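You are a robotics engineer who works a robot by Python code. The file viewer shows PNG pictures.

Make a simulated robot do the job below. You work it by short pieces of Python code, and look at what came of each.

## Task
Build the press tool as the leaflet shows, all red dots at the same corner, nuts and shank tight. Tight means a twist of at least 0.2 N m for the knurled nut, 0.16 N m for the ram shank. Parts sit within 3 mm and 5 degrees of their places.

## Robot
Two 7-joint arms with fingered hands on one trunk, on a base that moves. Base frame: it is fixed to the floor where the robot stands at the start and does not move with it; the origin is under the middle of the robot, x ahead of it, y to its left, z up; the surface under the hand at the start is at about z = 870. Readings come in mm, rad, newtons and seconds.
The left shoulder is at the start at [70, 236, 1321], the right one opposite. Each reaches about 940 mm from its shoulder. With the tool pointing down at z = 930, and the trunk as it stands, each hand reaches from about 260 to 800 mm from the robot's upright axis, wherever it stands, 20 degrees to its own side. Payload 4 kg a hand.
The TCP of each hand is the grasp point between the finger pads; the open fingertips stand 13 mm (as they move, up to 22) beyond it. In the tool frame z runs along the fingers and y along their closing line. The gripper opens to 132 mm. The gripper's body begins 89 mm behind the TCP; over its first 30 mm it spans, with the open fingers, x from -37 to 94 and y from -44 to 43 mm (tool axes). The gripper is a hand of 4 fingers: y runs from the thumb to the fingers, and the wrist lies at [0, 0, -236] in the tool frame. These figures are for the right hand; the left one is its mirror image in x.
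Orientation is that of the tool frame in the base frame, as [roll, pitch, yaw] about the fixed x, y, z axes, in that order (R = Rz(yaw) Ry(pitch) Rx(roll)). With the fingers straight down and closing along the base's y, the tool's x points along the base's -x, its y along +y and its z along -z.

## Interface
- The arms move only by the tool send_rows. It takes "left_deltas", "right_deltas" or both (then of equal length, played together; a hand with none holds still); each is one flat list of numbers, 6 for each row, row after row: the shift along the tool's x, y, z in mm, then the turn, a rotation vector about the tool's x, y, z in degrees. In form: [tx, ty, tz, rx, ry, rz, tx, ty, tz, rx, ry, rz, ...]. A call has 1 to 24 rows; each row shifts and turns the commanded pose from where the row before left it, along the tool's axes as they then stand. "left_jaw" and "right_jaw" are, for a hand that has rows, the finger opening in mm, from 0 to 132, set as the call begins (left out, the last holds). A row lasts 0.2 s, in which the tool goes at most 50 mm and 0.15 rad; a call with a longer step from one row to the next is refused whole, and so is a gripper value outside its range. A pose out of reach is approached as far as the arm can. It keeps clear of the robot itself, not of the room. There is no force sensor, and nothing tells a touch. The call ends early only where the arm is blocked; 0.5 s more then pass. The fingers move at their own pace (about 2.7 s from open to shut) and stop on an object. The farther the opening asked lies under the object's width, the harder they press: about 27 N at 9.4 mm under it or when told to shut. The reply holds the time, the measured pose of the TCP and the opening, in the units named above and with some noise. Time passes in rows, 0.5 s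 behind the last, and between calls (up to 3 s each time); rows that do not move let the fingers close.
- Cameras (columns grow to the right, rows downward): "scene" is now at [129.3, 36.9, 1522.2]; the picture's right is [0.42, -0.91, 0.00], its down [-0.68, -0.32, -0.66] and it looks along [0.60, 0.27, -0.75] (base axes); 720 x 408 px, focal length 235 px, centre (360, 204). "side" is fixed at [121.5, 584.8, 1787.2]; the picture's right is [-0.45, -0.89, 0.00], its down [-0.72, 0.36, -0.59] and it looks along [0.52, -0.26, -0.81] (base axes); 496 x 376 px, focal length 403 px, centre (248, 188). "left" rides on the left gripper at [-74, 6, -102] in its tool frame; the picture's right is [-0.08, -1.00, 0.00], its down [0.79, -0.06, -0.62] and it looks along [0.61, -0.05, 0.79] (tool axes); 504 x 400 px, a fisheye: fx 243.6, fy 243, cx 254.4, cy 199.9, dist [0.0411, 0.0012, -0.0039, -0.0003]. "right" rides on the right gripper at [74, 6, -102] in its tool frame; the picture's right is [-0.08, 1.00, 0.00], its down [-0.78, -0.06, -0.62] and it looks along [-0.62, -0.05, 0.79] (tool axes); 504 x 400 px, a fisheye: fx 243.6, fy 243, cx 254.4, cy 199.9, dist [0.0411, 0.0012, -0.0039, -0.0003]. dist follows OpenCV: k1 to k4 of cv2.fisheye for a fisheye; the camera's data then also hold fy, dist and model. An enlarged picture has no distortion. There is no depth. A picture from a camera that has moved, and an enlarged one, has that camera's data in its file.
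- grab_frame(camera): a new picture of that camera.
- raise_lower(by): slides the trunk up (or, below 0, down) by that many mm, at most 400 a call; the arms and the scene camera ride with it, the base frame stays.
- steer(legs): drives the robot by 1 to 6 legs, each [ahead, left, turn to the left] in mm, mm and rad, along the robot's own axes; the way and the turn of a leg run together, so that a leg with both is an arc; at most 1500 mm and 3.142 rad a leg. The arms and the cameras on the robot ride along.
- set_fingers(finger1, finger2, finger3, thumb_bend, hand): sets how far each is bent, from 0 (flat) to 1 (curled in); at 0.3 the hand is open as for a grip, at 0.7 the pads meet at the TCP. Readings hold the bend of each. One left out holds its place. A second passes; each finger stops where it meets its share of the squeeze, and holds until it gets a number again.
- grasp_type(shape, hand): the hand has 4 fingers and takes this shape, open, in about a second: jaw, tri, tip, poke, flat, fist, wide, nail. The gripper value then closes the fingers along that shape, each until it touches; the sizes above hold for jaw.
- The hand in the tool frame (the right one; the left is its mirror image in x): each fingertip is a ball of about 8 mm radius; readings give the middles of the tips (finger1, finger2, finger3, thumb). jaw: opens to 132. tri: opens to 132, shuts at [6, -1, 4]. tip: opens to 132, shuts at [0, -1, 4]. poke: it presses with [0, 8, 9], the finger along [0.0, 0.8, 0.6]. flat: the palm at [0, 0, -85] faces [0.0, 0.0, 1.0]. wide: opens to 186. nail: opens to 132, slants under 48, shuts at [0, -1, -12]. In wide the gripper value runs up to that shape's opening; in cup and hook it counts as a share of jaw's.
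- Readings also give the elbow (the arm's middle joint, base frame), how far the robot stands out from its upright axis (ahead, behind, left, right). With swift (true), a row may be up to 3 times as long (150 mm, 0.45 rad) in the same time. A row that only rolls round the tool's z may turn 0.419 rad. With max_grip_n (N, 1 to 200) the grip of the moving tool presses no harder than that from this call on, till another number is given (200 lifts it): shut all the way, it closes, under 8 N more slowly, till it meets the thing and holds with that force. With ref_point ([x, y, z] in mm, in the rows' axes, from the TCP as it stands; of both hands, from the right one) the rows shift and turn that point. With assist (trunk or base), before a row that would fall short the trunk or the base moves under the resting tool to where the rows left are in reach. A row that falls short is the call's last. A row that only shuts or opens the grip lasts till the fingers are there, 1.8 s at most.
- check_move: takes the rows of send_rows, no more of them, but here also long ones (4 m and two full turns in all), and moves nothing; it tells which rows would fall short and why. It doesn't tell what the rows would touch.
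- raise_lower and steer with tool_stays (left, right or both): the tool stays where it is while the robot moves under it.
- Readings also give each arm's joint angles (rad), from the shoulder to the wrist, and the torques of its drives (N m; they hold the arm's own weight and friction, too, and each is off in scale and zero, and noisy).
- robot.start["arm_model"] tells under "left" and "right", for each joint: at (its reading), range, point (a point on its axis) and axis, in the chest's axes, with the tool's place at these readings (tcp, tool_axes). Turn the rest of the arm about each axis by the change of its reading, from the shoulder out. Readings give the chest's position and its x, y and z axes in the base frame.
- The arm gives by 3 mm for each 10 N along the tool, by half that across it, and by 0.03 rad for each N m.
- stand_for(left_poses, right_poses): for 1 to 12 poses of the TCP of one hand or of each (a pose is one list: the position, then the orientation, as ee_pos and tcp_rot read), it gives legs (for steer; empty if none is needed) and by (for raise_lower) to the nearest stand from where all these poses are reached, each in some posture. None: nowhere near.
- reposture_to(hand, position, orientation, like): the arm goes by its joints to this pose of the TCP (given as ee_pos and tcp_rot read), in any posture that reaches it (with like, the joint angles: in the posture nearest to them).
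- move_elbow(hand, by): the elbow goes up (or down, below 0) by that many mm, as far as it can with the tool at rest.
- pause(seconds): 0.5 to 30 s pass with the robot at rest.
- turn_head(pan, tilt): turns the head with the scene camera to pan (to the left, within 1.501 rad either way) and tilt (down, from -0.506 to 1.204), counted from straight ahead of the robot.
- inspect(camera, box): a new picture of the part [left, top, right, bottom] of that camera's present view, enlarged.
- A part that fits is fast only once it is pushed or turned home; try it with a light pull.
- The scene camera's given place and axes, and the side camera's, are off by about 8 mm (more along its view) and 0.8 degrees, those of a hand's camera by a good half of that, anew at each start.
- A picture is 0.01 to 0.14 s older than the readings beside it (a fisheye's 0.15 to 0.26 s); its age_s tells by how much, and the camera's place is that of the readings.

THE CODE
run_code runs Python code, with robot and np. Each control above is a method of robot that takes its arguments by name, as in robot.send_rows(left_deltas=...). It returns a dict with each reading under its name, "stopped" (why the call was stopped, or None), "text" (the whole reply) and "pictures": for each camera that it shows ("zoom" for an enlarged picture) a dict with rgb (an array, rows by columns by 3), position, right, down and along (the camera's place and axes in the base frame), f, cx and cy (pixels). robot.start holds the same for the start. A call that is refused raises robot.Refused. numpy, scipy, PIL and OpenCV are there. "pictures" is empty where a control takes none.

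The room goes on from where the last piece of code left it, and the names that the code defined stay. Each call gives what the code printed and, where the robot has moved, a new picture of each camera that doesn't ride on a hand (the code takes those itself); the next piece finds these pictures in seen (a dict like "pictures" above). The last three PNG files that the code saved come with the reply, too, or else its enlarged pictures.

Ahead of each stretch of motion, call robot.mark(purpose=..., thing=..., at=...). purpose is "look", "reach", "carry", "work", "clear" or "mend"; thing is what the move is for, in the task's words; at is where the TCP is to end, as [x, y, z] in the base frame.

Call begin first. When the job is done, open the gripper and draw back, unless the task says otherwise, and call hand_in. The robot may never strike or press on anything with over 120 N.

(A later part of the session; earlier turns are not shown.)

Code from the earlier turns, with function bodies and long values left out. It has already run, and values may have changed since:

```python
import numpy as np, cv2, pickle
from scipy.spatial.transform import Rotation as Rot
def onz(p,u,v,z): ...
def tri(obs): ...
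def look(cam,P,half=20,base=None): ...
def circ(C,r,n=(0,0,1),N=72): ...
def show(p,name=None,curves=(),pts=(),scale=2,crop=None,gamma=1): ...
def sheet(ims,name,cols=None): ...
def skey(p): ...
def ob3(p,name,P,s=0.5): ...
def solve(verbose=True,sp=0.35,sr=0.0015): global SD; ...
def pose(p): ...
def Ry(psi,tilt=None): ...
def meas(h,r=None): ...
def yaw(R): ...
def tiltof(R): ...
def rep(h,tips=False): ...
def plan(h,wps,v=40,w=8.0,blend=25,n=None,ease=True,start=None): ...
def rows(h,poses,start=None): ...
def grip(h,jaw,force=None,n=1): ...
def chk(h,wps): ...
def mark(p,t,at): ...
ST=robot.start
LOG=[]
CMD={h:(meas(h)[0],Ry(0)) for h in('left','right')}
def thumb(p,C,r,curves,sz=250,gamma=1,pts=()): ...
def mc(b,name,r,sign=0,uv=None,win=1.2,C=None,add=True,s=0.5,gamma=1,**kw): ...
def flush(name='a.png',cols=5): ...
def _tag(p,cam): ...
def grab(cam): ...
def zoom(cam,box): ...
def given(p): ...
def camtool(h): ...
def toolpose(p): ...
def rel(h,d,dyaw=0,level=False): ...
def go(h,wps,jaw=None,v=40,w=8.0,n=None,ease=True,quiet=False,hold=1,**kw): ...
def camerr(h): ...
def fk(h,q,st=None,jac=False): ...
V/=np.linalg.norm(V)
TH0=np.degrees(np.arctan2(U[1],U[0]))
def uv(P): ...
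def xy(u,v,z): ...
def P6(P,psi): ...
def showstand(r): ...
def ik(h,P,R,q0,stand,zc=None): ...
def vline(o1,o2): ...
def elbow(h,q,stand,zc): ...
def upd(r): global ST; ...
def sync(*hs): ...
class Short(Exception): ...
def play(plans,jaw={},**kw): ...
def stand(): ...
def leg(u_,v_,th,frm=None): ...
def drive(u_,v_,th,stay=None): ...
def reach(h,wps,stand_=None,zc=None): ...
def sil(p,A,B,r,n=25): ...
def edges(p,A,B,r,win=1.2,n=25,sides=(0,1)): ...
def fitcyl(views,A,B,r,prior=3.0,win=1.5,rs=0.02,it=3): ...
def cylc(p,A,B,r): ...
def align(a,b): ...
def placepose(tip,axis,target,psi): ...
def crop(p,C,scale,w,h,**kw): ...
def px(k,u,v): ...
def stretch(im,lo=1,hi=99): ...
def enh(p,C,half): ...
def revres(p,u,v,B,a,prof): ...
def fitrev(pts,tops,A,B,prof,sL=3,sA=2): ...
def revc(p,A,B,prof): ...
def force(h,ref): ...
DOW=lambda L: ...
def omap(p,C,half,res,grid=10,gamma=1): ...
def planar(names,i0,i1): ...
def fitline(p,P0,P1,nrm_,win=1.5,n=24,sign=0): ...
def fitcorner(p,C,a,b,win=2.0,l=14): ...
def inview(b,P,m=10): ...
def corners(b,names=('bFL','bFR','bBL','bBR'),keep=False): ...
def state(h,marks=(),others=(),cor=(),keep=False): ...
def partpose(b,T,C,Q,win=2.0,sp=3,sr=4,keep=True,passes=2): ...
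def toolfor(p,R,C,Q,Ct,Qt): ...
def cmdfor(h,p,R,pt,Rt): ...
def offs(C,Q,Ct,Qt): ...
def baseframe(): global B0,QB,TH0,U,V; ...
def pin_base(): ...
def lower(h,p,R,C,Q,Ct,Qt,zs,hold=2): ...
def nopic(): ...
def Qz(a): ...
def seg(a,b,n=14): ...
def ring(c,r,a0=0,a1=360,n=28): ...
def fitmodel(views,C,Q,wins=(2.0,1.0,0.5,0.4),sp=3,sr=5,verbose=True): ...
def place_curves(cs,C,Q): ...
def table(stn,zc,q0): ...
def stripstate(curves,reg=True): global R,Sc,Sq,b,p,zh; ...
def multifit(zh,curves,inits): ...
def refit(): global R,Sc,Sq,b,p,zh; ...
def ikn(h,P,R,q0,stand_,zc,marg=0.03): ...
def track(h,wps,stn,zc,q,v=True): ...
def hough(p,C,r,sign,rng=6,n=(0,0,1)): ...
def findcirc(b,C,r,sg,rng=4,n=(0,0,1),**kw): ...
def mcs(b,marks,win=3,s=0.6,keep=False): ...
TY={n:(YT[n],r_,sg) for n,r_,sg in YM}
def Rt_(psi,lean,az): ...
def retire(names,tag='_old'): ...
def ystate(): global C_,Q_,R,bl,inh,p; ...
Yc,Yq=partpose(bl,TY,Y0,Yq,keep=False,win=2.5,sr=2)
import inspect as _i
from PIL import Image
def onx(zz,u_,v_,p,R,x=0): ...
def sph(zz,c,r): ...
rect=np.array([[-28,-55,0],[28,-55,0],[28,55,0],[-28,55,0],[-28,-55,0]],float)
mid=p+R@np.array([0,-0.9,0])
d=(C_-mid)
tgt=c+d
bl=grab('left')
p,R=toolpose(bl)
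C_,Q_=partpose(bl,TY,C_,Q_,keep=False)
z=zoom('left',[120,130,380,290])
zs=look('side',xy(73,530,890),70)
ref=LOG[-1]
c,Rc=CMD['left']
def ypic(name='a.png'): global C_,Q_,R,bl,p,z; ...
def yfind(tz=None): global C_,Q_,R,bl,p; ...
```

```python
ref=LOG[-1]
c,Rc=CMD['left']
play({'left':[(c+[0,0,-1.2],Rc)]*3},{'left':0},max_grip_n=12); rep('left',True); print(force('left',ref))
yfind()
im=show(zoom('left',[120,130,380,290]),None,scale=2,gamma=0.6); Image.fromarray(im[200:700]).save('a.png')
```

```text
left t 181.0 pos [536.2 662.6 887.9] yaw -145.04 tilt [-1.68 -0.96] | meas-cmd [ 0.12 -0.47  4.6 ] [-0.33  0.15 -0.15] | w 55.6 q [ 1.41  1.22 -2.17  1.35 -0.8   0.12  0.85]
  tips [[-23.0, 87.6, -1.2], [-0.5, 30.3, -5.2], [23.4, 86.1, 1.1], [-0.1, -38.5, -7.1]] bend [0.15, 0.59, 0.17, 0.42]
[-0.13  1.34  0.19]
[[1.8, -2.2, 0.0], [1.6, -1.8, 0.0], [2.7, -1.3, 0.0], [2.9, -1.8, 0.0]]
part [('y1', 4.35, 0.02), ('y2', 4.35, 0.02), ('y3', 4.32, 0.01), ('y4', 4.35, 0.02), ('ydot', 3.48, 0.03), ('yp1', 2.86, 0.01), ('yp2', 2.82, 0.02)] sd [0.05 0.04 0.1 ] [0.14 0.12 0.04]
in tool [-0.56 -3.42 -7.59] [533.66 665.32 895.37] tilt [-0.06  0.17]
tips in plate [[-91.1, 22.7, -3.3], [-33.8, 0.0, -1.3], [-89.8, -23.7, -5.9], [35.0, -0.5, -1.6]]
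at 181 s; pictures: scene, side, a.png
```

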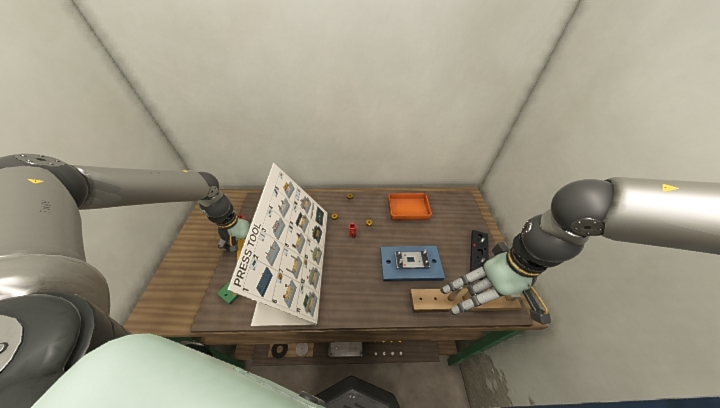

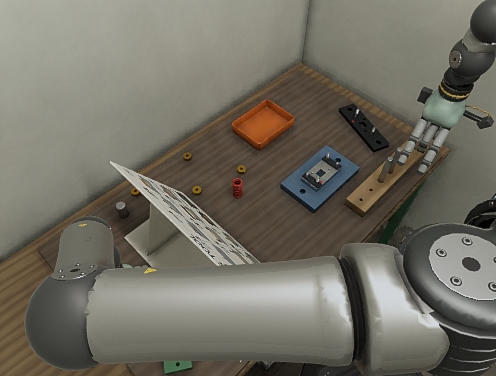

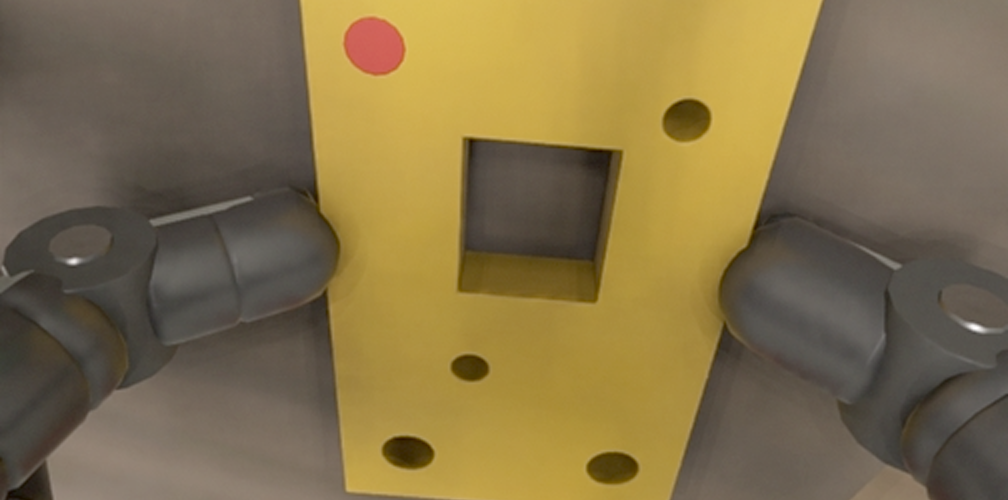

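```python
c,Rc=CMD['left']; inh=(R.T@(C_-p),R.T@Q_)
mark('carry','stripper plate',xy(0,0,945))
play({'left':[(c+[0,0,dz],Rc) for dz in (4,8,12,17,20,20,20)]}); rep('left',True)
b=grab('left'); p,R=toolpose(b); C_=p+R@inh[0]; yfind()
show(bl,'a.png',scale=2,gamma=0.7)
```

```text
left t 182.5 pos [535.2 662.5 904.2] yaw -145.10 tilt [-1.5  -0.91] | meas-cmd [-0.88 -0.57  0.9 ] [-0.16  0.2  -0.2 ] | w 54.3 q [ 1.45  1.25 -2.15  1.39 -0.85  0.1   0.84]
  tips [[-23.2, 83.7, 2.0], [0.3, 31.0, -5.3], [23.4, 86.1, 1.1], [0.0, -34.7, -9.2]] bend [0.18, 0.58, 0.17, 0.42]
[[0.8, -3.2, 0.0], [2.6, -2.9, 0.0], [4.0, -2.6, 0.0], [-1.9, -5.4, 0.0]]
part [('y1', 4.34, 0.03), ('y2', 4.34, 0.03), ('y3', 4.32, 0.01), ('y4', 4.34, 0.01), ('ydot', 3.47, 0.03), ('yp1', 2.84, 0.01), ('yp2', 2.82, 0.03)] sd [0.05 0.04 0.1 ] [0.13 0.12 0.04]
in tool [-0.61  0.69 -6.34] [535.02 661.77 910.57] tilt [ 5.06 -7.27]
tips in plate [[-83.1, 22.6, 7.3], [-30.0, -0.9, 4.6], [-85.3, -24.0, 8.3], [35.3, -0.6, -3.7]]
at 183 s; pictures: scene, side, a.png
```

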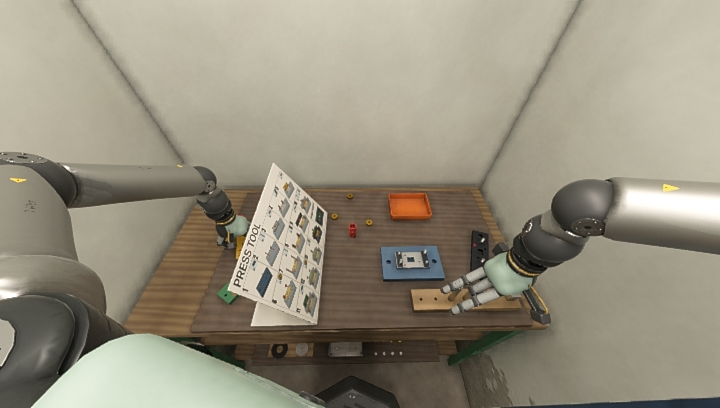

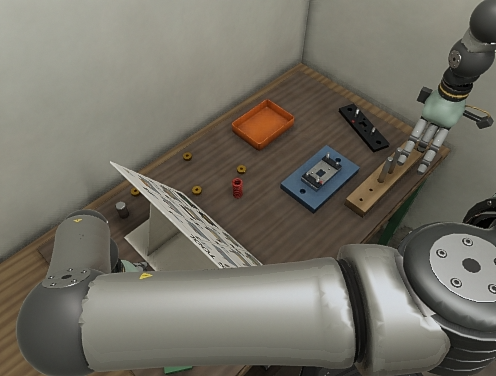

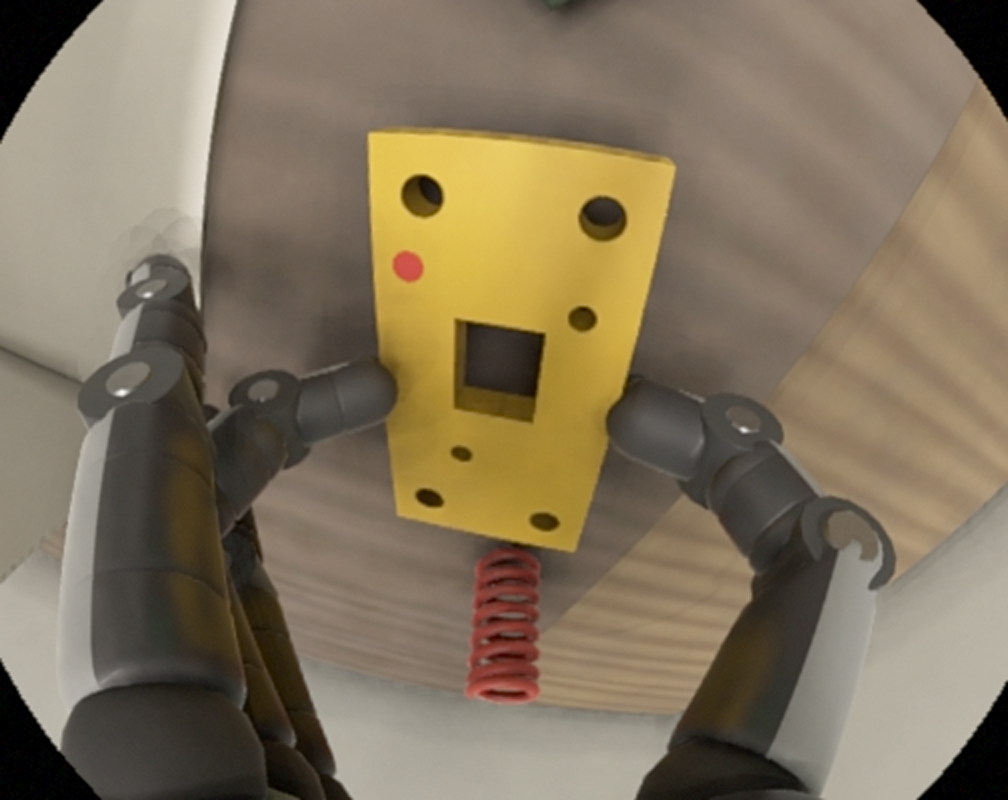

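```python
z=zoom('left',[120,130,380,290]); im1=show(z,None,scale=2,gamma=0.6,curves=[sph(z,p+R@np.array(t),8) for t in ST['left_fingertips']])[250:700]
r=upd(robot.pause(seconds=1.0)); rep('left',True); yfind()
z=zoom('left',[120,130,380,290]); im2=show(z,None,scale=2,gamma=0.6)[250:700]
sheet([im1,im2],'a.png',1)
```

```text
left t 183.5 pos [535.  662.5 903.9] yaw -145.10 tilt [-1.57 -0.81] | meas-cmd [-1.08 -0.57  0.6 ] [-0.23  0.3  -0.2 ] | w 54.2 q [ 1.45  1.25 -2.15  1.39 -0.85  0.1   0.84]
  tips [[-23.2, 83.7, 2.0], [0.3, 31.0, -5.3], [23.4, 86.1, 1.1], [0.0, -34.7, -9.2]] bend [0.18, 0.59, 0.17, 0.42]
[[-0.3, 0.0, 0.0], [-0.3, -0.0, 0.0], [-0.6, -0.3, 0.0], [-0.3, 0.2, 0.0]]
part [('y1', 4.34, 0.03), ('y2', 4.33, 0.03), ('y3', 4.32, 0.01), ('y4', 4.35, 0.01), ('ydot', 3.47, 0.03), ('yp1', 2.85, 0.01), ('yp2', 2.82, 0.02)] sd [0.05 0.04 0.1 ] [0.13 0.12 0.04]
in tool [-0.62  0.58 -6.38] [534.75 661.85 910.3 ] tilt [ 5.11 -7.26]
tips in plate [[-83.2, 22.6, 7.2], [-30.1, -0.9, 4.5], [-85.5, -24.0, 8.3], [35.2, -0.6, -3.7]]
at 184 s; pictures: scene, side, a.png
```

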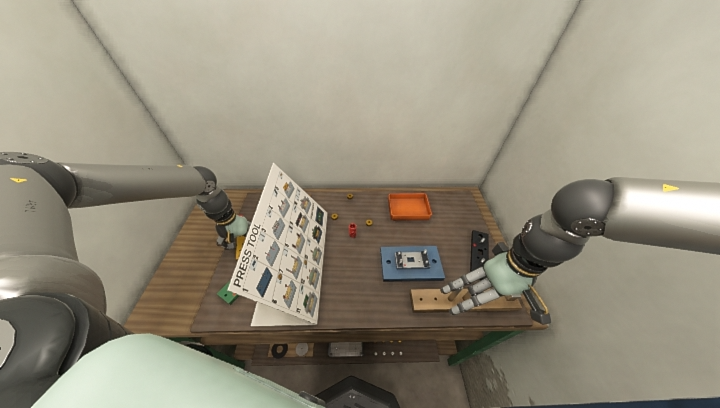

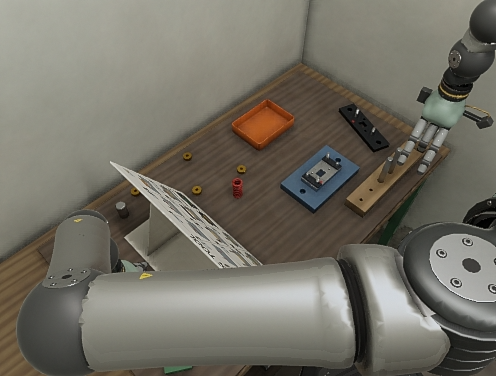

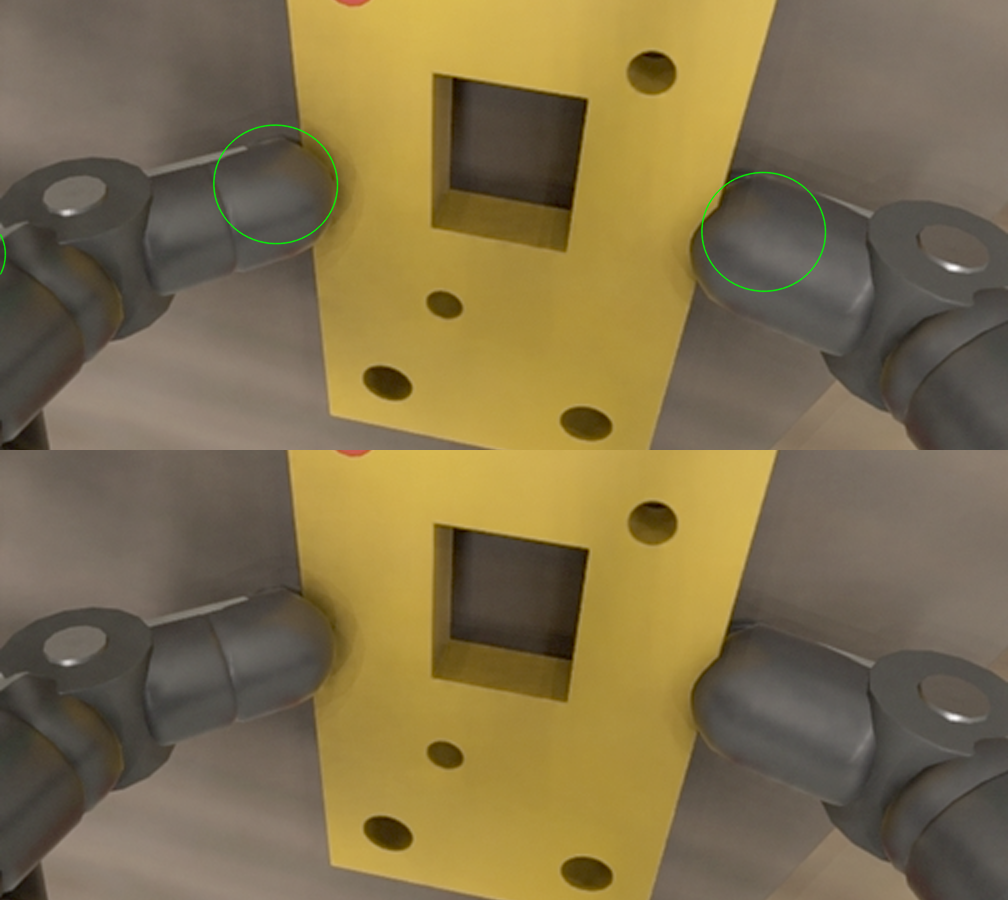

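```python
inh=(R.T@(C_-p),R.T@Q_); c,Rc=CMD['left']
go('left',[(c+[2,0,50],None,30)],hold=1); rep('left',True)
ystate()
z=zoom('left',[120,130,380,290]); Image.fromarray(show(z,None,scale=2,gamma=0.6)[250:700]).save('a.png')
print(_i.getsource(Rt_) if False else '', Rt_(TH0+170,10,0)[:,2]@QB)
```

```text
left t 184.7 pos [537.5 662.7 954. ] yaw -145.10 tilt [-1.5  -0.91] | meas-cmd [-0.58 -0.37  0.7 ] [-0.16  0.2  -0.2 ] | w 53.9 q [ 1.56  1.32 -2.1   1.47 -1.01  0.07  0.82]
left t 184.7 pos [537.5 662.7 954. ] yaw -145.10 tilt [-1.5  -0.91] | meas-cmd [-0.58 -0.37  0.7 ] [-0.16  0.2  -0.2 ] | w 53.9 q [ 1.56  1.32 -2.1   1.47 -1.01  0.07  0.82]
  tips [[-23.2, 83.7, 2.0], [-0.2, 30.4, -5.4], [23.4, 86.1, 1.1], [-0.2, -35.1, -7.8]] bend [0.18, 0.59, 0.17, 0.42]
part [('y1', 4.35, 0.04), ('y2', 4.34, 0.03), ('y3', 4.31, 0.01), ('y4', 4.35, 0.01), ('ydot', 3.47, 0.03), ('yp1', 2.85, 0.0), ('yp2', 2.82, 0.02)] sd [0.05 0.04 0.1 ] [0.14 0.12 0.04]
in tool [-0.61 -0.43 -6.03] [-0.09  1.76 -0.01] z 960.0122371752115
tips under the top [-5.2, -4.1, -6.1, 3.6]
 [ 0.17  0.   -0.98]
at 185 s; pictures: scene, side, a.png
```

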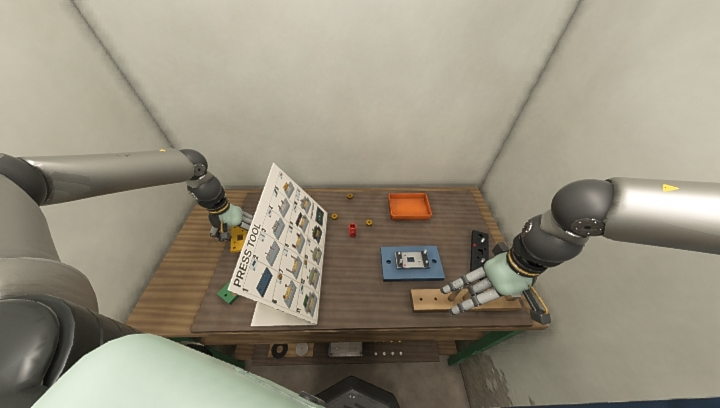

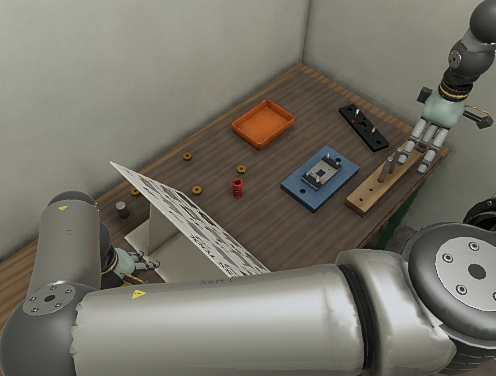

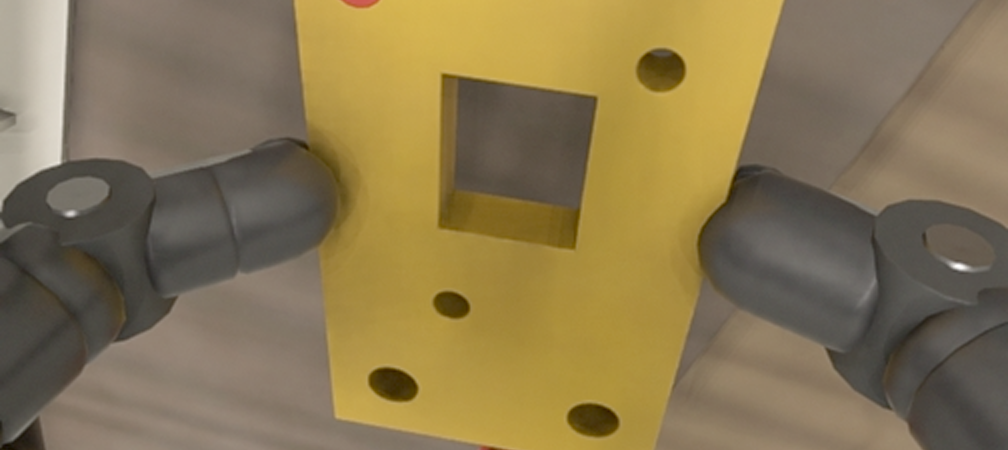

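```python
src='''
def flow(h,wps,v=40,w=8.0,sig=0.9,start=None):
    "like plan, with the corners rounded"
    ps=plan(h,wps,v/4.,w/4.,ease=False,start=start) if all(len(x)<3 for x in wps) else plan(h,[(x[0],x[1] if len(x)>1 else None,(x[2] if len(x)>2 else v)/4.) for x in wps],v/4.,w/4.,ease=False,start=start)
    s0=start or CMD[h]; k=int(np.ceil(sig*4*1.6)); ps=[s0]*(k+1)+ps+[ps[-1]]*k
    P=np.array([q for q,_ in ps]); Q=Rot.from_matrix(np.array([r for _,r in ps])).as_quat()
    for i in range(1,len(Q)):
        if Q[i]@Q[i-1]<0: Q[i]=-Q[i]
    from scipy.ndimage import gaussian_filter1d as g1
    P=g1(P,sig*4,axis=0,mode='nearest',truncate=1.6); Q=g1(Q,sig*4,axis=0,mode='nearest',truncate=1.6)
    N=int(np.ceil((len(P)-1)/4.)); t=np.linspace(0,len(P)-1,N+1)[1:]; I=np.arange(len(P))
    Pn=np.stack([np.interp(t,I,P[:,j]) for j in range(3)],1); Qn=np.stack([np.interp(t,I,Q[:,j]) for j in range(4)],1)
    out=[(a,Rot.from_quat(b).as_matrix()) for a,b in zip(Pn,Qn)]; out[-1]=ps[-1]; return out
def fly(h,wps,jaw=None,v=40,w=8.0,sig=0.8,hold=1,**kw):
    ps=flow(h,wps,v,w,sig); r=play({h:ps+[ps[-1]]*hold},{h:jaw},**kw); rep(h,jaw is not None); return r
'''
exec(src); open('lib14.py','w').write(src)
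Ct=xy(0,0,906.26+45.2+9.5+16); pt,Rt=toolfor(p,R,C_,Q_,Ct,QB); pc,Rcm=cmdfor('left',p,R,pt,Rt); print(uv(pc),yaw(Rcm)-TH0,tiltof(Rcm))
wps=[(xy(85,588,1040),TH0+185),(xy(115,565,1150),Rt_(TH0+170,10,0)),(xy(120,525,1196),Rt_(TH0+160,14,0)),(xy(115,410,1196),Rt_(TH0+140,10,0)),(xy(70,220,1090),TH0+112),(pc+[0,0,18]+10*V,Rcm),(pc,Rcm,15)]
ps=flow('left',wps,36,7); print(len(ps)); print(np.array([uv(q).round() for q,_ in ps]).T)
print(robot.check_move(left_deltas=rows('left',ps[:24]))['text'])
```

```text
[ -0.69  -0.39 970.37] 90.1330313418413 [-2.69  8.43]
28
[[  76.   78.   82.   87.   95.  104.  112.  117.  119.  118.  117.  114.  108.  101.   94.   87.   79.   72.   63.   52.   42.   32.   21.   11.    3.   -0.
    -1.   -1.]
 [ 584.  585.  586.  585.  580.  573.  563.  545.  518.  485.  450.  415.  383.  352.  321.  291.  260.  229.  199.  168.  137.  106.   75.   45.   19.    5.
     0.   -0.]
 [ 957.  975. 1007. 1042. 1076. 1110. 1142. 1171. 1189. 1196. 1196. 1192. 1180. 1164. 1147. 1129. 1112. 1096. 1080. 1065. 1050. 1035. 1020. 1005.  991.  978.
   972.  970.]]
every row is in reach
left fingertips at the last pose, as now bent (base frame): [[558.0, 120.0, 1016.0], [617.0, 119.0, 1017.0], [574.0, 77.0, 1017.0], [677.0, 143.0, 1010.0]]
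at 185 s; pictures: scene, side
```

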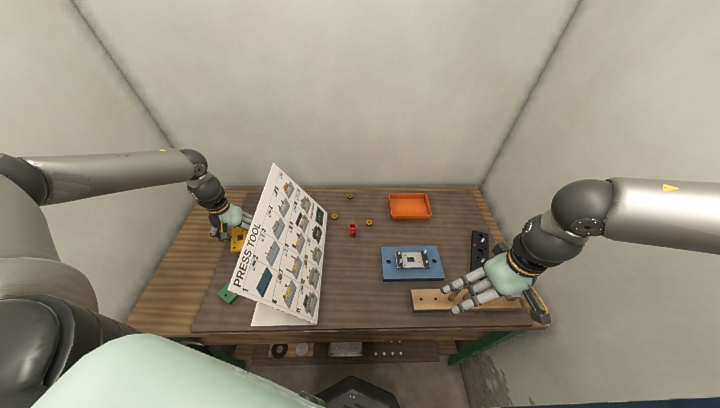

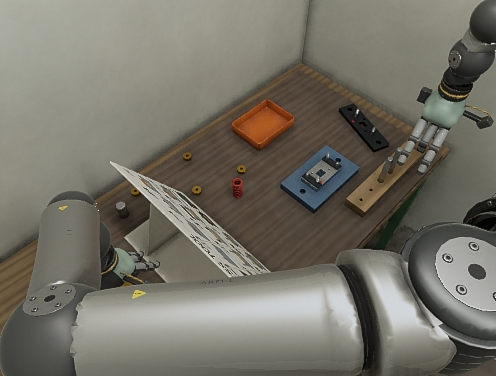

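```python
src='''
def leafclear(ps,pts,start):
    "least distance of tool-frame points to the leaflet along a path"
    A=np.array([305,884.]);B=np.array([456,1151.]);out=[];prev=start
    for q,Q in ps:
        d=[]
        for f in (0.5,1):
            X=np.array([uv(f*(q+Q@t)+(1-f)*(prev[0]+prev[1]@t)) for t in pts]);t=np.clip((X[:,1:]-A)@(B-A)/((B-A)@(B-A)),0,1)
            du=np.maximum(np.maximum(-189-X[:,0],X[:,0]-235),0);d.append(np.hypot(np.linalg.norm(X[:,1:]-A-t[:,None]*(B-A),axis=1),du).min())
        out.append(int(min(d)));prev=(q,Q)
    return out
'''
exec(src); open('lib14.py','a').write(src)
pts=[np.array(t) for t in ST['left_fingertips']]+[inh[0]+inh[1]@np.array([a,b,-9.5]) for a in(-28,0,28) for b in (-55,0,55)]+[np.array([-90,0,-90.]),np.array([-23,80,-40.]),np.array([23,80,-40.])]
wps=[(xy(85,592,1040),TH0+185),(xy(112,585,1150),Rt_(TH0+172,11,5)),(xy(122,545,1202),Rt_(TH0+162,15,5)),(xy(115,410,1200),Rt_(TH0+140,11,0)),(xy(70,220,1090),TH0+112),(pc+[0,0,18]+10*V,Rcm),(pc,Rcm,20)]
ps=flow('left',wps,44,8,0.7); print(len(ps)); print(leafclear(ps,pts,CMD['left']))
print(robot.check_move(left_deltas=rows('left',ps[:24]))['text']); nopic()
```

```text
24
[114, 103, 86, 68, 49, 34, 26, 28, 38, 29, 32, 31, 47, 68, 89, 111, 134, 157, 181, 205, 229, 249, 260, 262]
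every row is in reach
left fingertips at the last pose, as now bent (base frame): [[561.0, 79.0, 983.0], [620.0, 74.0, 982.0], [574.0, 35.0, 984.0], [681.0, 94.0, 974.0]]
at 185 s; pictures: scene, side, n.png
```

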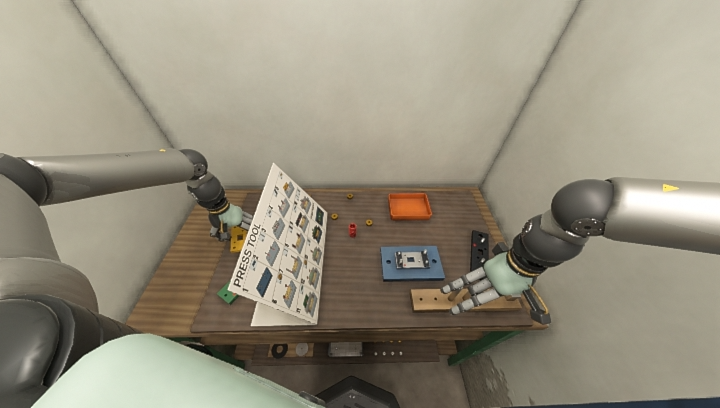

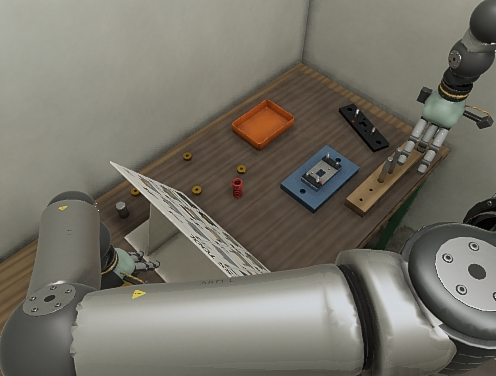

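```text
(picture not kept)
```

```python
mark('carry','stripper plate',xy(0,0,930))
play({'left':ps}); rep('left',True)
play({'left':[CMD['left']]})
bl,p,R=state('left',[('hL',8.3,1),('hR',8.3,1)],cor=('bFL','bBL','bFR','bBR'))
C_,Q_=partpose(bl,TY,p+R@inh[0],R@inh[1],keep=False,win=3); print('in tool',R.T@(C_-p)); offs(C_,Q_,xy(0,0,906.26+29.5),QB)
show(bl,'a.png',scale=2,gamma=0.8)
```

```text
left t 190.8 pos [647.6  85.2 973.8] yaw 108.34 tilt [-3.08  8.55] | meas-cmd [0.72 1.28 3.43] [-0.37  0.13  0.16] | w 0.0 q [ 1.58 -0.07 -2.21  1.01 -1.02  0.48 -0.03]
  tips [[-23.1, 80.5, 2.2], [-0.5, 4.5, -10.4], [22.6, 83.7, 2.2], [-0.1, -8.5, -13.1]] bend [0.24, 0.76, 0.19, 0.89]
left hL(1.2,0.5) ~hR(0.1,-0.7)
left ~bFR(-2.8,-0.3) ~bBR(-4.2,-0.7)
true [647.22  84.64 972.66] uv [ -0.15   0.19 972.66] true-read [-0.78 -0.36  0.06] rot [ 0.11  0.16 -0.01] cam [-68.76   3.12 -94.4 ]
part [] sd [3. 3. 3.] [4. 4. 4.]
in tool [-0.61 -0.43 -6.03]
part off: u 1.23 v 0.81 z 42.78 | about u -0.54 v 0.33 z 0.30
at 191 s; pictures: scene, side, a.png
```

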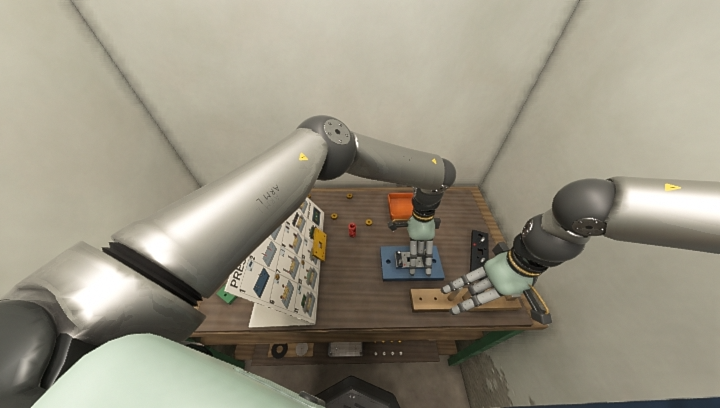

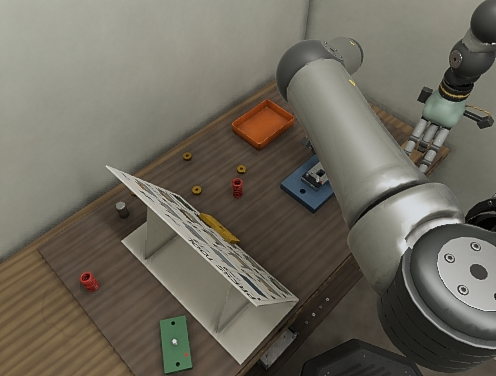

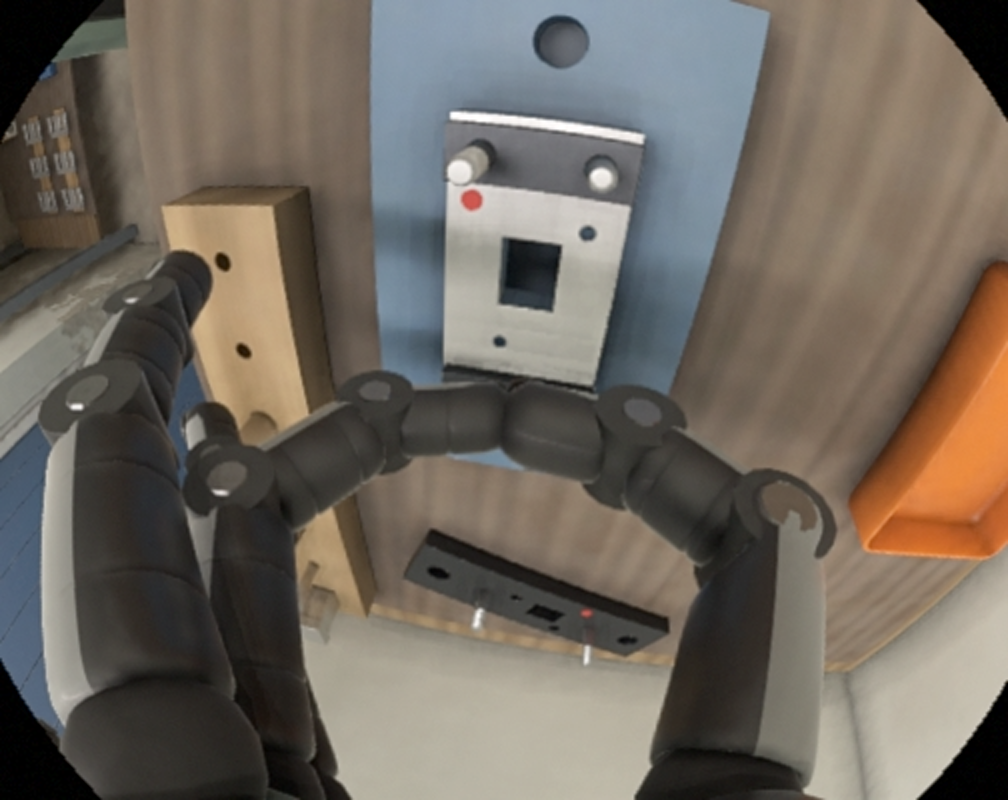

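```python
bc=grab('scene'); bs=grab('side')
zc=zoom('scene',[260,205,380,273]); zs=zoom('side',[180,190,263,253])
show(zc,'a.png',scale=2); show(zs,'b.png',scale=2)
cs=[seg(xy(-189,456,1151),xy(235,456,1151)),seg(xy(-189,305,884),xy(235,305,884)),circ(xy(126,200,944),12),circ(xy(173,628,944),12)]+[circ(xy(a,b,897.5),13) for a,b in((177,136),(210,275),(322,213),(324,396))]+[circ(xy(292,459,929),12)]
show(bs,'c.png',scale=2.5,curves=cs)
```

```text
at 191 s; pictures: a.png, b.png, c.png
```

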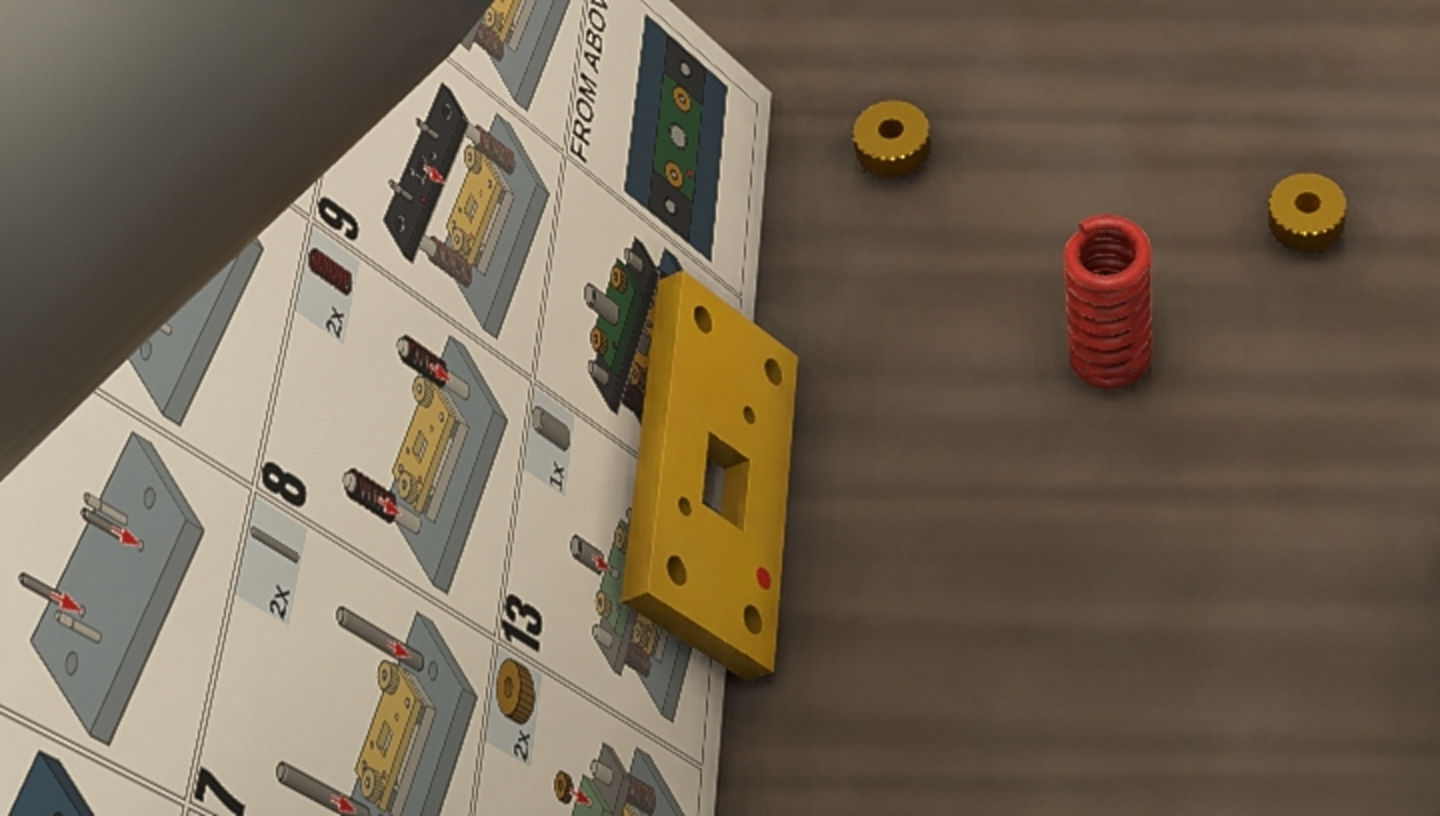

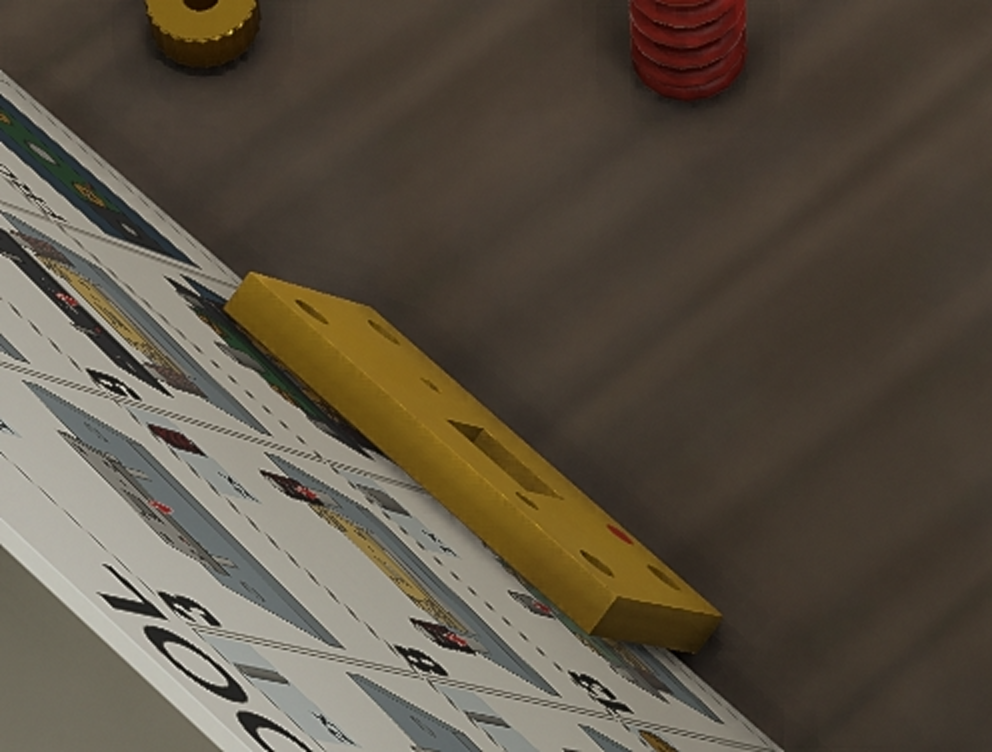

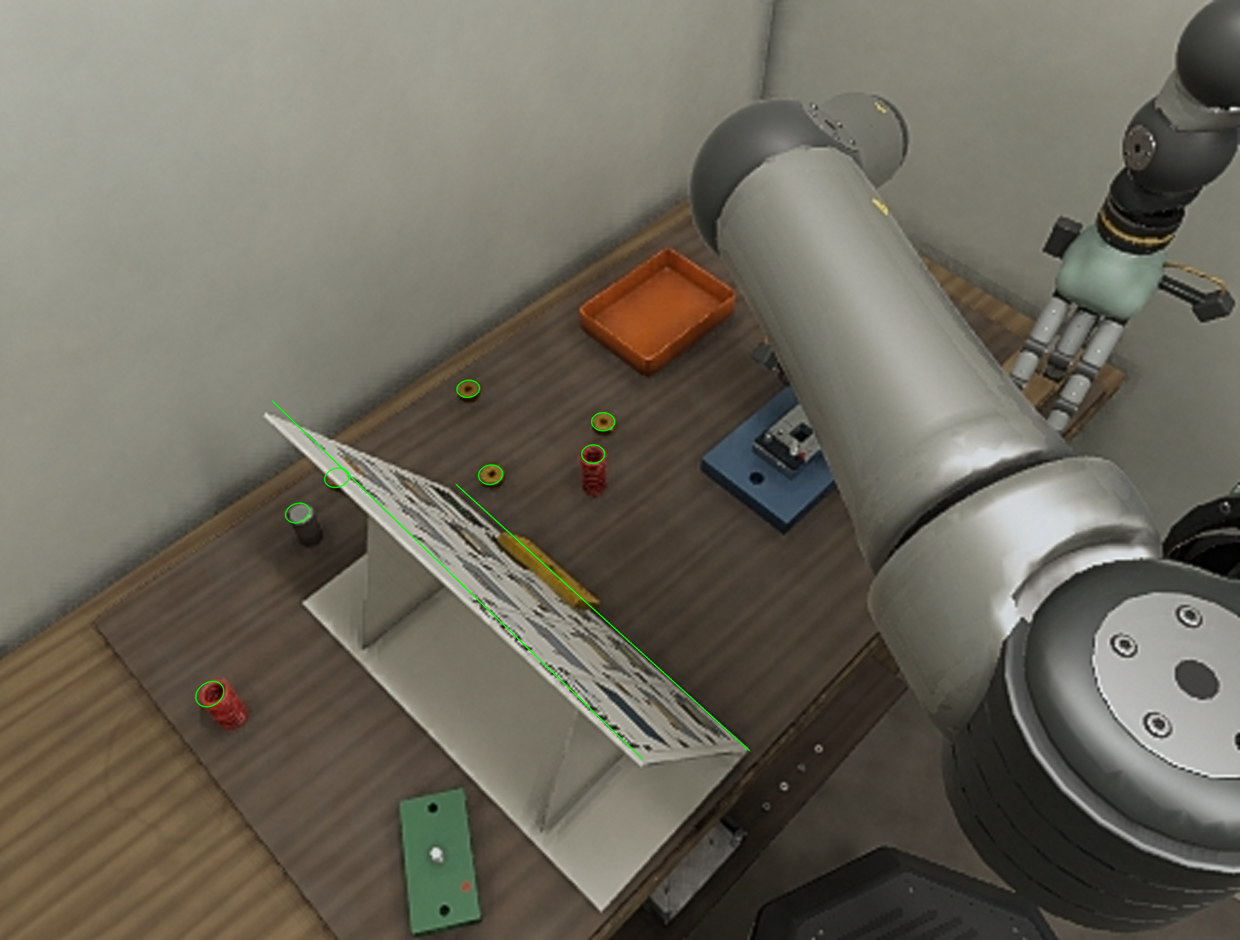

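```python
mcs(bc,[('hL',8.3,1),('hR',8.3,1)]); corners(bc); solve(False)
def T2(a,b): return tri([(zc,a[0]/2,a[1]/2),(zs,b[0]/2,b[1]/2)])
P={}
for n,a,b in [('upfar',(681,272),(251,272)),('lowfar',(798,357),(367,306)),('upnear',(645,585),(614,599)),('lownear',(773,672),(721,616)),('upnearback',(622,600),(592,633)),('dot',(763,578),(620,533))]:
    X,e=T2(a,b); P[n]=X; print(n,uv(X),e)
C1=(P['upfar']+P['lowfar']+P['upnear']+P['lownear'])/4
y_=P['upnear']+P['lownear']-P['upfar']-P['lowfar']; x_=P['upfar']+P['upnear']-P['lowfar']-P['lownear']; y_/=np.linalg.norm(y_); x_-=y_*(x_@y_); x_/=np.linalg.norm(x_); Q1=np.stack([x_,y_,np.cross(x_,y_)],1)
def ycurves(back=()):
    cs=[seg(rect[i],rect[i+1]) for i in range(4)]+[ring(t,r if n[1]!='p' else 2.85) for n,(t,r,s) in TY.items()]
    return cs+list(back)
bk=[seg([28,-55,-9.5],[28,55,-9.5]),seg([-28,55,-9.5],[28,55,-9.5])]
C1,Q1=fitmodel([(zc,ycurves(bk)),(zs,ycurves(bk))],C1,Q1); print(uv(C1),'\n',QB.T@Q1,'lean',np.degrees(np.arccos(Q1[2,2])))
print('low back edge',[uv(C1+Q1@np.array([-28,b,-9.5])) for b in(-55,55)],'up back',[uv(C1+Q1@np.array([28,b,-9.5])) for b in(-55,55)])
sheet([show(zc,None,curves=place_curves(ycurves(bk),C1,Q1),scale=2)[200:750,500:900],show(zs,None,curves=place_curves(ycurves(bk),C1,Q1),scale=2)[200:750,180:780]],'a.png')
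for n,a in dict(topfar=(264,414),topnear=(641,765)).items(): print(n,uv(onz(bs,a[0]/2.5,a[1]/2.5,1151)))
for n,a in dict(botfar=(452,490),botnear=(747,750),backfar=(302,603),backnear=(601,911)).items(): print(n,uv(onz(bs,a[0]/2.5,a[1]/2.5,886)))
print('botfar scene',uv(onz(zc,770/2,93/2,886)),uv(onz(zc,716/2,810/2,886)))
for h in ('left','right'): print(h,[(j['range']) for j in robot.start['arm_model'][h]['joints']] if 'joints' in robot.start['arm_model'][h] else robot.start['arm_model'][h])
```

```text
scene hL(-0.5,0.3) hR(-0.4,0.4)
scene bFL(-0.4,0.5) ~bFR(-0.5,0.3) ~bBL(-1.0,0.1) ~bBR(-0.5,0.4)
upfar [122.69 329.12 938.24] [0.06, 0.06]
lowfar [125.15 299.   888.82] [0.03, 0.03]
upnear [ 14.49 328.12 938.3 ] [1.09, 1.09]
lownear [ 14.94 297.74 889.44] [0.07, 0.07]
upnearback [ 13.51 334.94 933.18] [0.48, 0.48]
dot [ 41.07 302.   897.42] [0.07, 0.07]
model inl 1.00 n 559 sd [0.06 0.03 0.09] [0.08 0.08 0.04]
[ 69.42 313.16 913.27] 
 [[-0.01 -1.    0.01]
 [ 0.53 -0.01 -0.85]
 [ 0.85 -0.    0.53]] lean 57.778727171998646
low back edge [array([124.52, 307.03, 884.53]), array([ 14.53, 305.5 , 884.51])] up back [array([124.1 , 336.88, 931.91]), array([ 14.11, 335.35, 931.89])]
topfar [ 228.21  468.6  1151.  ]
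topnear [-190.91  459.43 1151.  ]
botfar [231.02 313.62 886.  ]
botnear [-187.    306.92  886.  ]
backfar [228.99 509.43 886.  ]
backnear [-191.8   499.39  886.  ]
botfar scene [236.2  317.37 886.  ] [-25.9  310.76 886.  ]
left {'at': [0.3077, 2.28551, -0.2632, 2.27259, -1.17513, 0.57613, -2.53038], 'range': [[-1.15192, 2.96706], [-0.40143, 2.56563], [-2.56563, 2.56563], [0.03491, 2.51327], [-1.46608, 1.46608], [-2.00713, 2.00713], [-3.00197, 3.00197]], 'point': [[68.2, 161.1, -0.7], [68.2, 234.4, -0.7], [47.4, 313.0, 64.5], [29.7, 501.9, 219.8], [290.4, 423.3, 146.7], [315.1, 458.4, 81.0], [315.2, 458.5, 26.0]], 'axis': [[0.0, -1.0, -0.0009], [0.9526, -0.0003, 0.3041], [0.1993, -0.7547, -0.625], [-0.026, 0.6335, -0.7733], [-0.4802, -0.6863, -0.5462], [-0.819, 0.5738, -0.0009], [-0.0017, -0.0008, 1.0]], 'slides': [False, False, False, False, False, False, False], 'tcp': [315.5, 458.6, -155.4], 'tool_axes': [[-1.0, 0.0, -0.0017], [0.0, 1.0, 0.0008], [0.0017, 0.0008, -1.0]]}
right {'at': [1.9977, 0.07819, -1.91498, 1.50727, -1.29067, 0.44366, 1.41791], 'range': [[-1.15192, 2.96706], [-0.40143, 2.56563], [-2.56563, 2.56563], [0.03491, 2.51327], [-1.46608, 1.46608], [-2.00713, 2.00713], [-3.00197, 3.00197]], 'point': [[68.2, -163.4, -1.0], [68.2, -236.7, -1.1], [162.7, -244.8, 42.1], [389.8, -234.5, 134.0], [491.8, 22.3, 77.8], [525.2, 17.2, 7.0], [525.3, 17.2, -48.0]], 'axis': [[0.0, -1.0, -0.0009], [0.4152, 0.0008, -0.9097], [0.9069, -0.0786, 0.4139], [-0.3669, 0.3357, 0.8676], [0.892, -0.138, 0.4306], [0.1525, 0.9883, 0.0007], [0.0016, 0.0005, -1.0]], 'slides': [False, False, False, False, False, False, False], 'tcp': [525.6, 17.3, -229.3], 'tool_axes': [[-1.0, 0.0003, -0.0016], [0.0003, 1.0, 0.0005], [0.0016, 0.0005, -1.0]]}
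at 191 s; pictures: a.png
```

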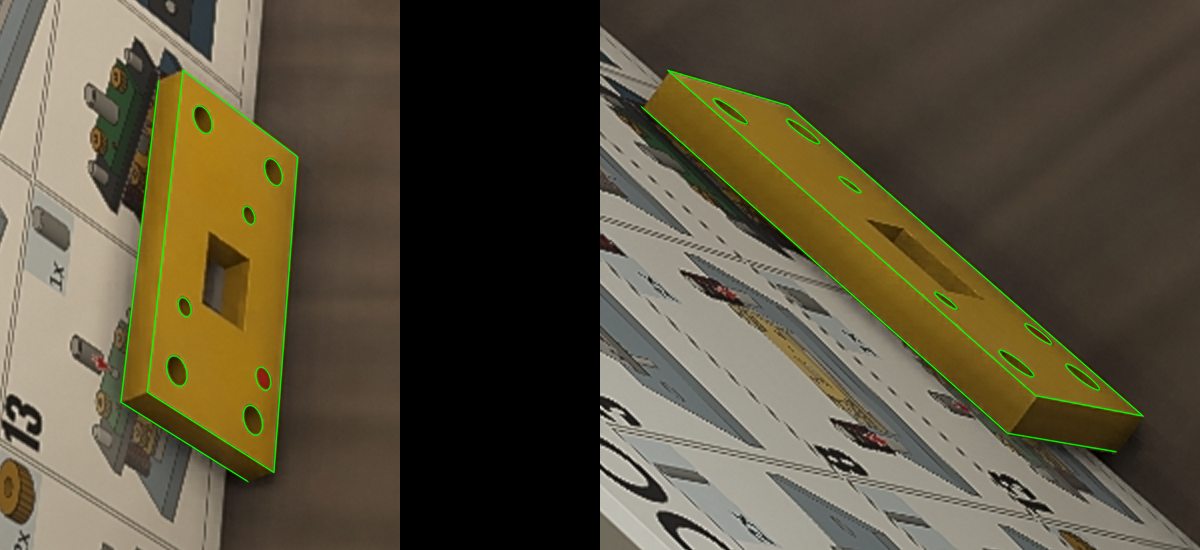

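```python
Yc,Yq=C1.copy(),Q1.copy()
def ytool(C,Q,off,depth,back=0,s=0):
    "tool for an end pinch: off = degrees by which the hand stands more upright than the plate's normal"
    R0=np.stack([-Q[:,0],Q[:,1],-Q[:,2]],1); R1=Rot.from_rotvec(Q[:,1]*np.radians(off)).as_matrix()@R0
    return C+Q@np.array([s,0,-depth])-R1@np.array([0,-0.5,2.5+back]),R1
pg,Rg=ytool(Yc,Yq,13,2.3); print(uv(pg),Rg[:,2]@QB,Rg[:,1]@QB)
pa,_=ytool(Yc,Yq,13,2.3,back=35)
sync('left')
pf,Rf=ytool(xy(0,0,906.26+29.5),QB,10,5.5)
wps=[(xy(20,120,1010),Rt_(TH0+90,20,90)),(pa,Rg),(pg,Rg),(xy(60,270,960),Rt_(TH0+85,25,90)),(xy(20,120,1000),TH0+40),(pf+[0,0,40],Rf),(pf,Rf)]
reach('left',wps); chk('left',wps); nopic()
```

```text
[ 68.92 313.33 913.82] [-0.01  0.7  -0.71] [-1.   -0.01 -0.  ]
   [  20.  120. 1010.] [ 1.71 -0.08 -2.34  1.2  -1.25  0.42 -0.01] miss 0.0 elbow [ -79.  240. 1454.]
   [ 69. 289. 939.] [ 1.43 -0.06 -2.55  0.86 -1.45  0.3  -0.29] miss 11.2 elbow [ -81.  251. 1351.]
   [ 69. 313. 914.] [ 1.34 -0.05 -2.55  0.77 -1.45  0.26 -0.34] miss 6.1 elbow [ -86.  258. 1324.]
   [ 60. 270. 960.] [ 1.6   0.23 -2.32  1.28 -1.3   0.16 -0.26] miss 0.0 elbow [ -43.  339. 1416.]
   [  20.  120. 1000.] [ 1.73  0.28 -2.22  1.54 -0.98  0.17 -0.83] miss 0.0 elbow [ -42.  355. 1463.]
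   [  0.   0. 973.] [ 1.62 -0.12 -2.35  0.99 -0.89  0.61 -1.53] miss 0.0 elbow [ -86.  225. 1421.]
   [  0.   0. 933.] [ 1.53 -0.16 -2.4   0.89 -0.85  0.62 -1.55] miss 0.0 elbow [ -95.  215. 1389.]
left hand would fall short: row 2 (row 2: joint 3, 5 at its end (1 is at the shoulder); short by 22.0 mm and 0.07 rad; another posture of the arm reaches the last pose; with assist the robot looks for a place from which the rows are in reach)
left fingertips at the last pose, as now bent (base frame): [[644.0, 165.0, 924.0], [648.0, 88.0, 943.0], [600.0, 155.0, 934.0], [652.0, 76.0, 945.0]]
at 191 s; pictures: scene, side, n.png
```

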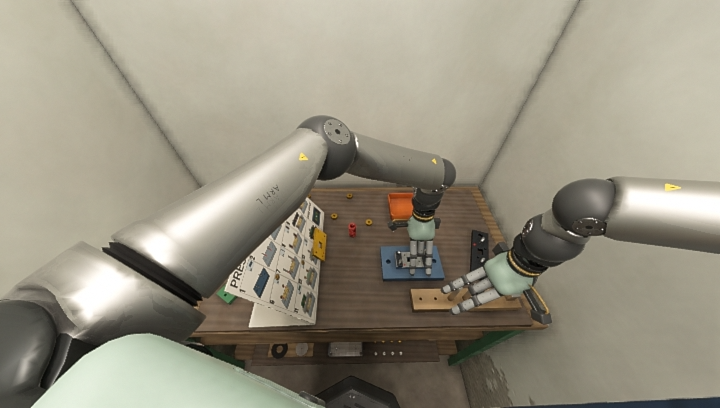

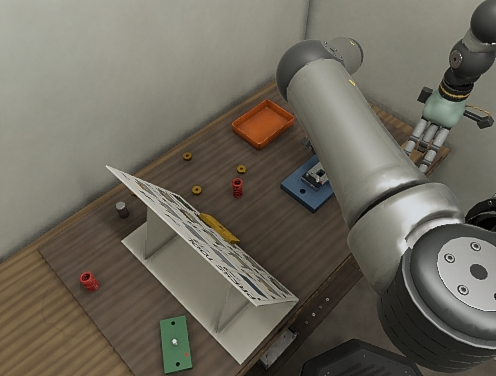

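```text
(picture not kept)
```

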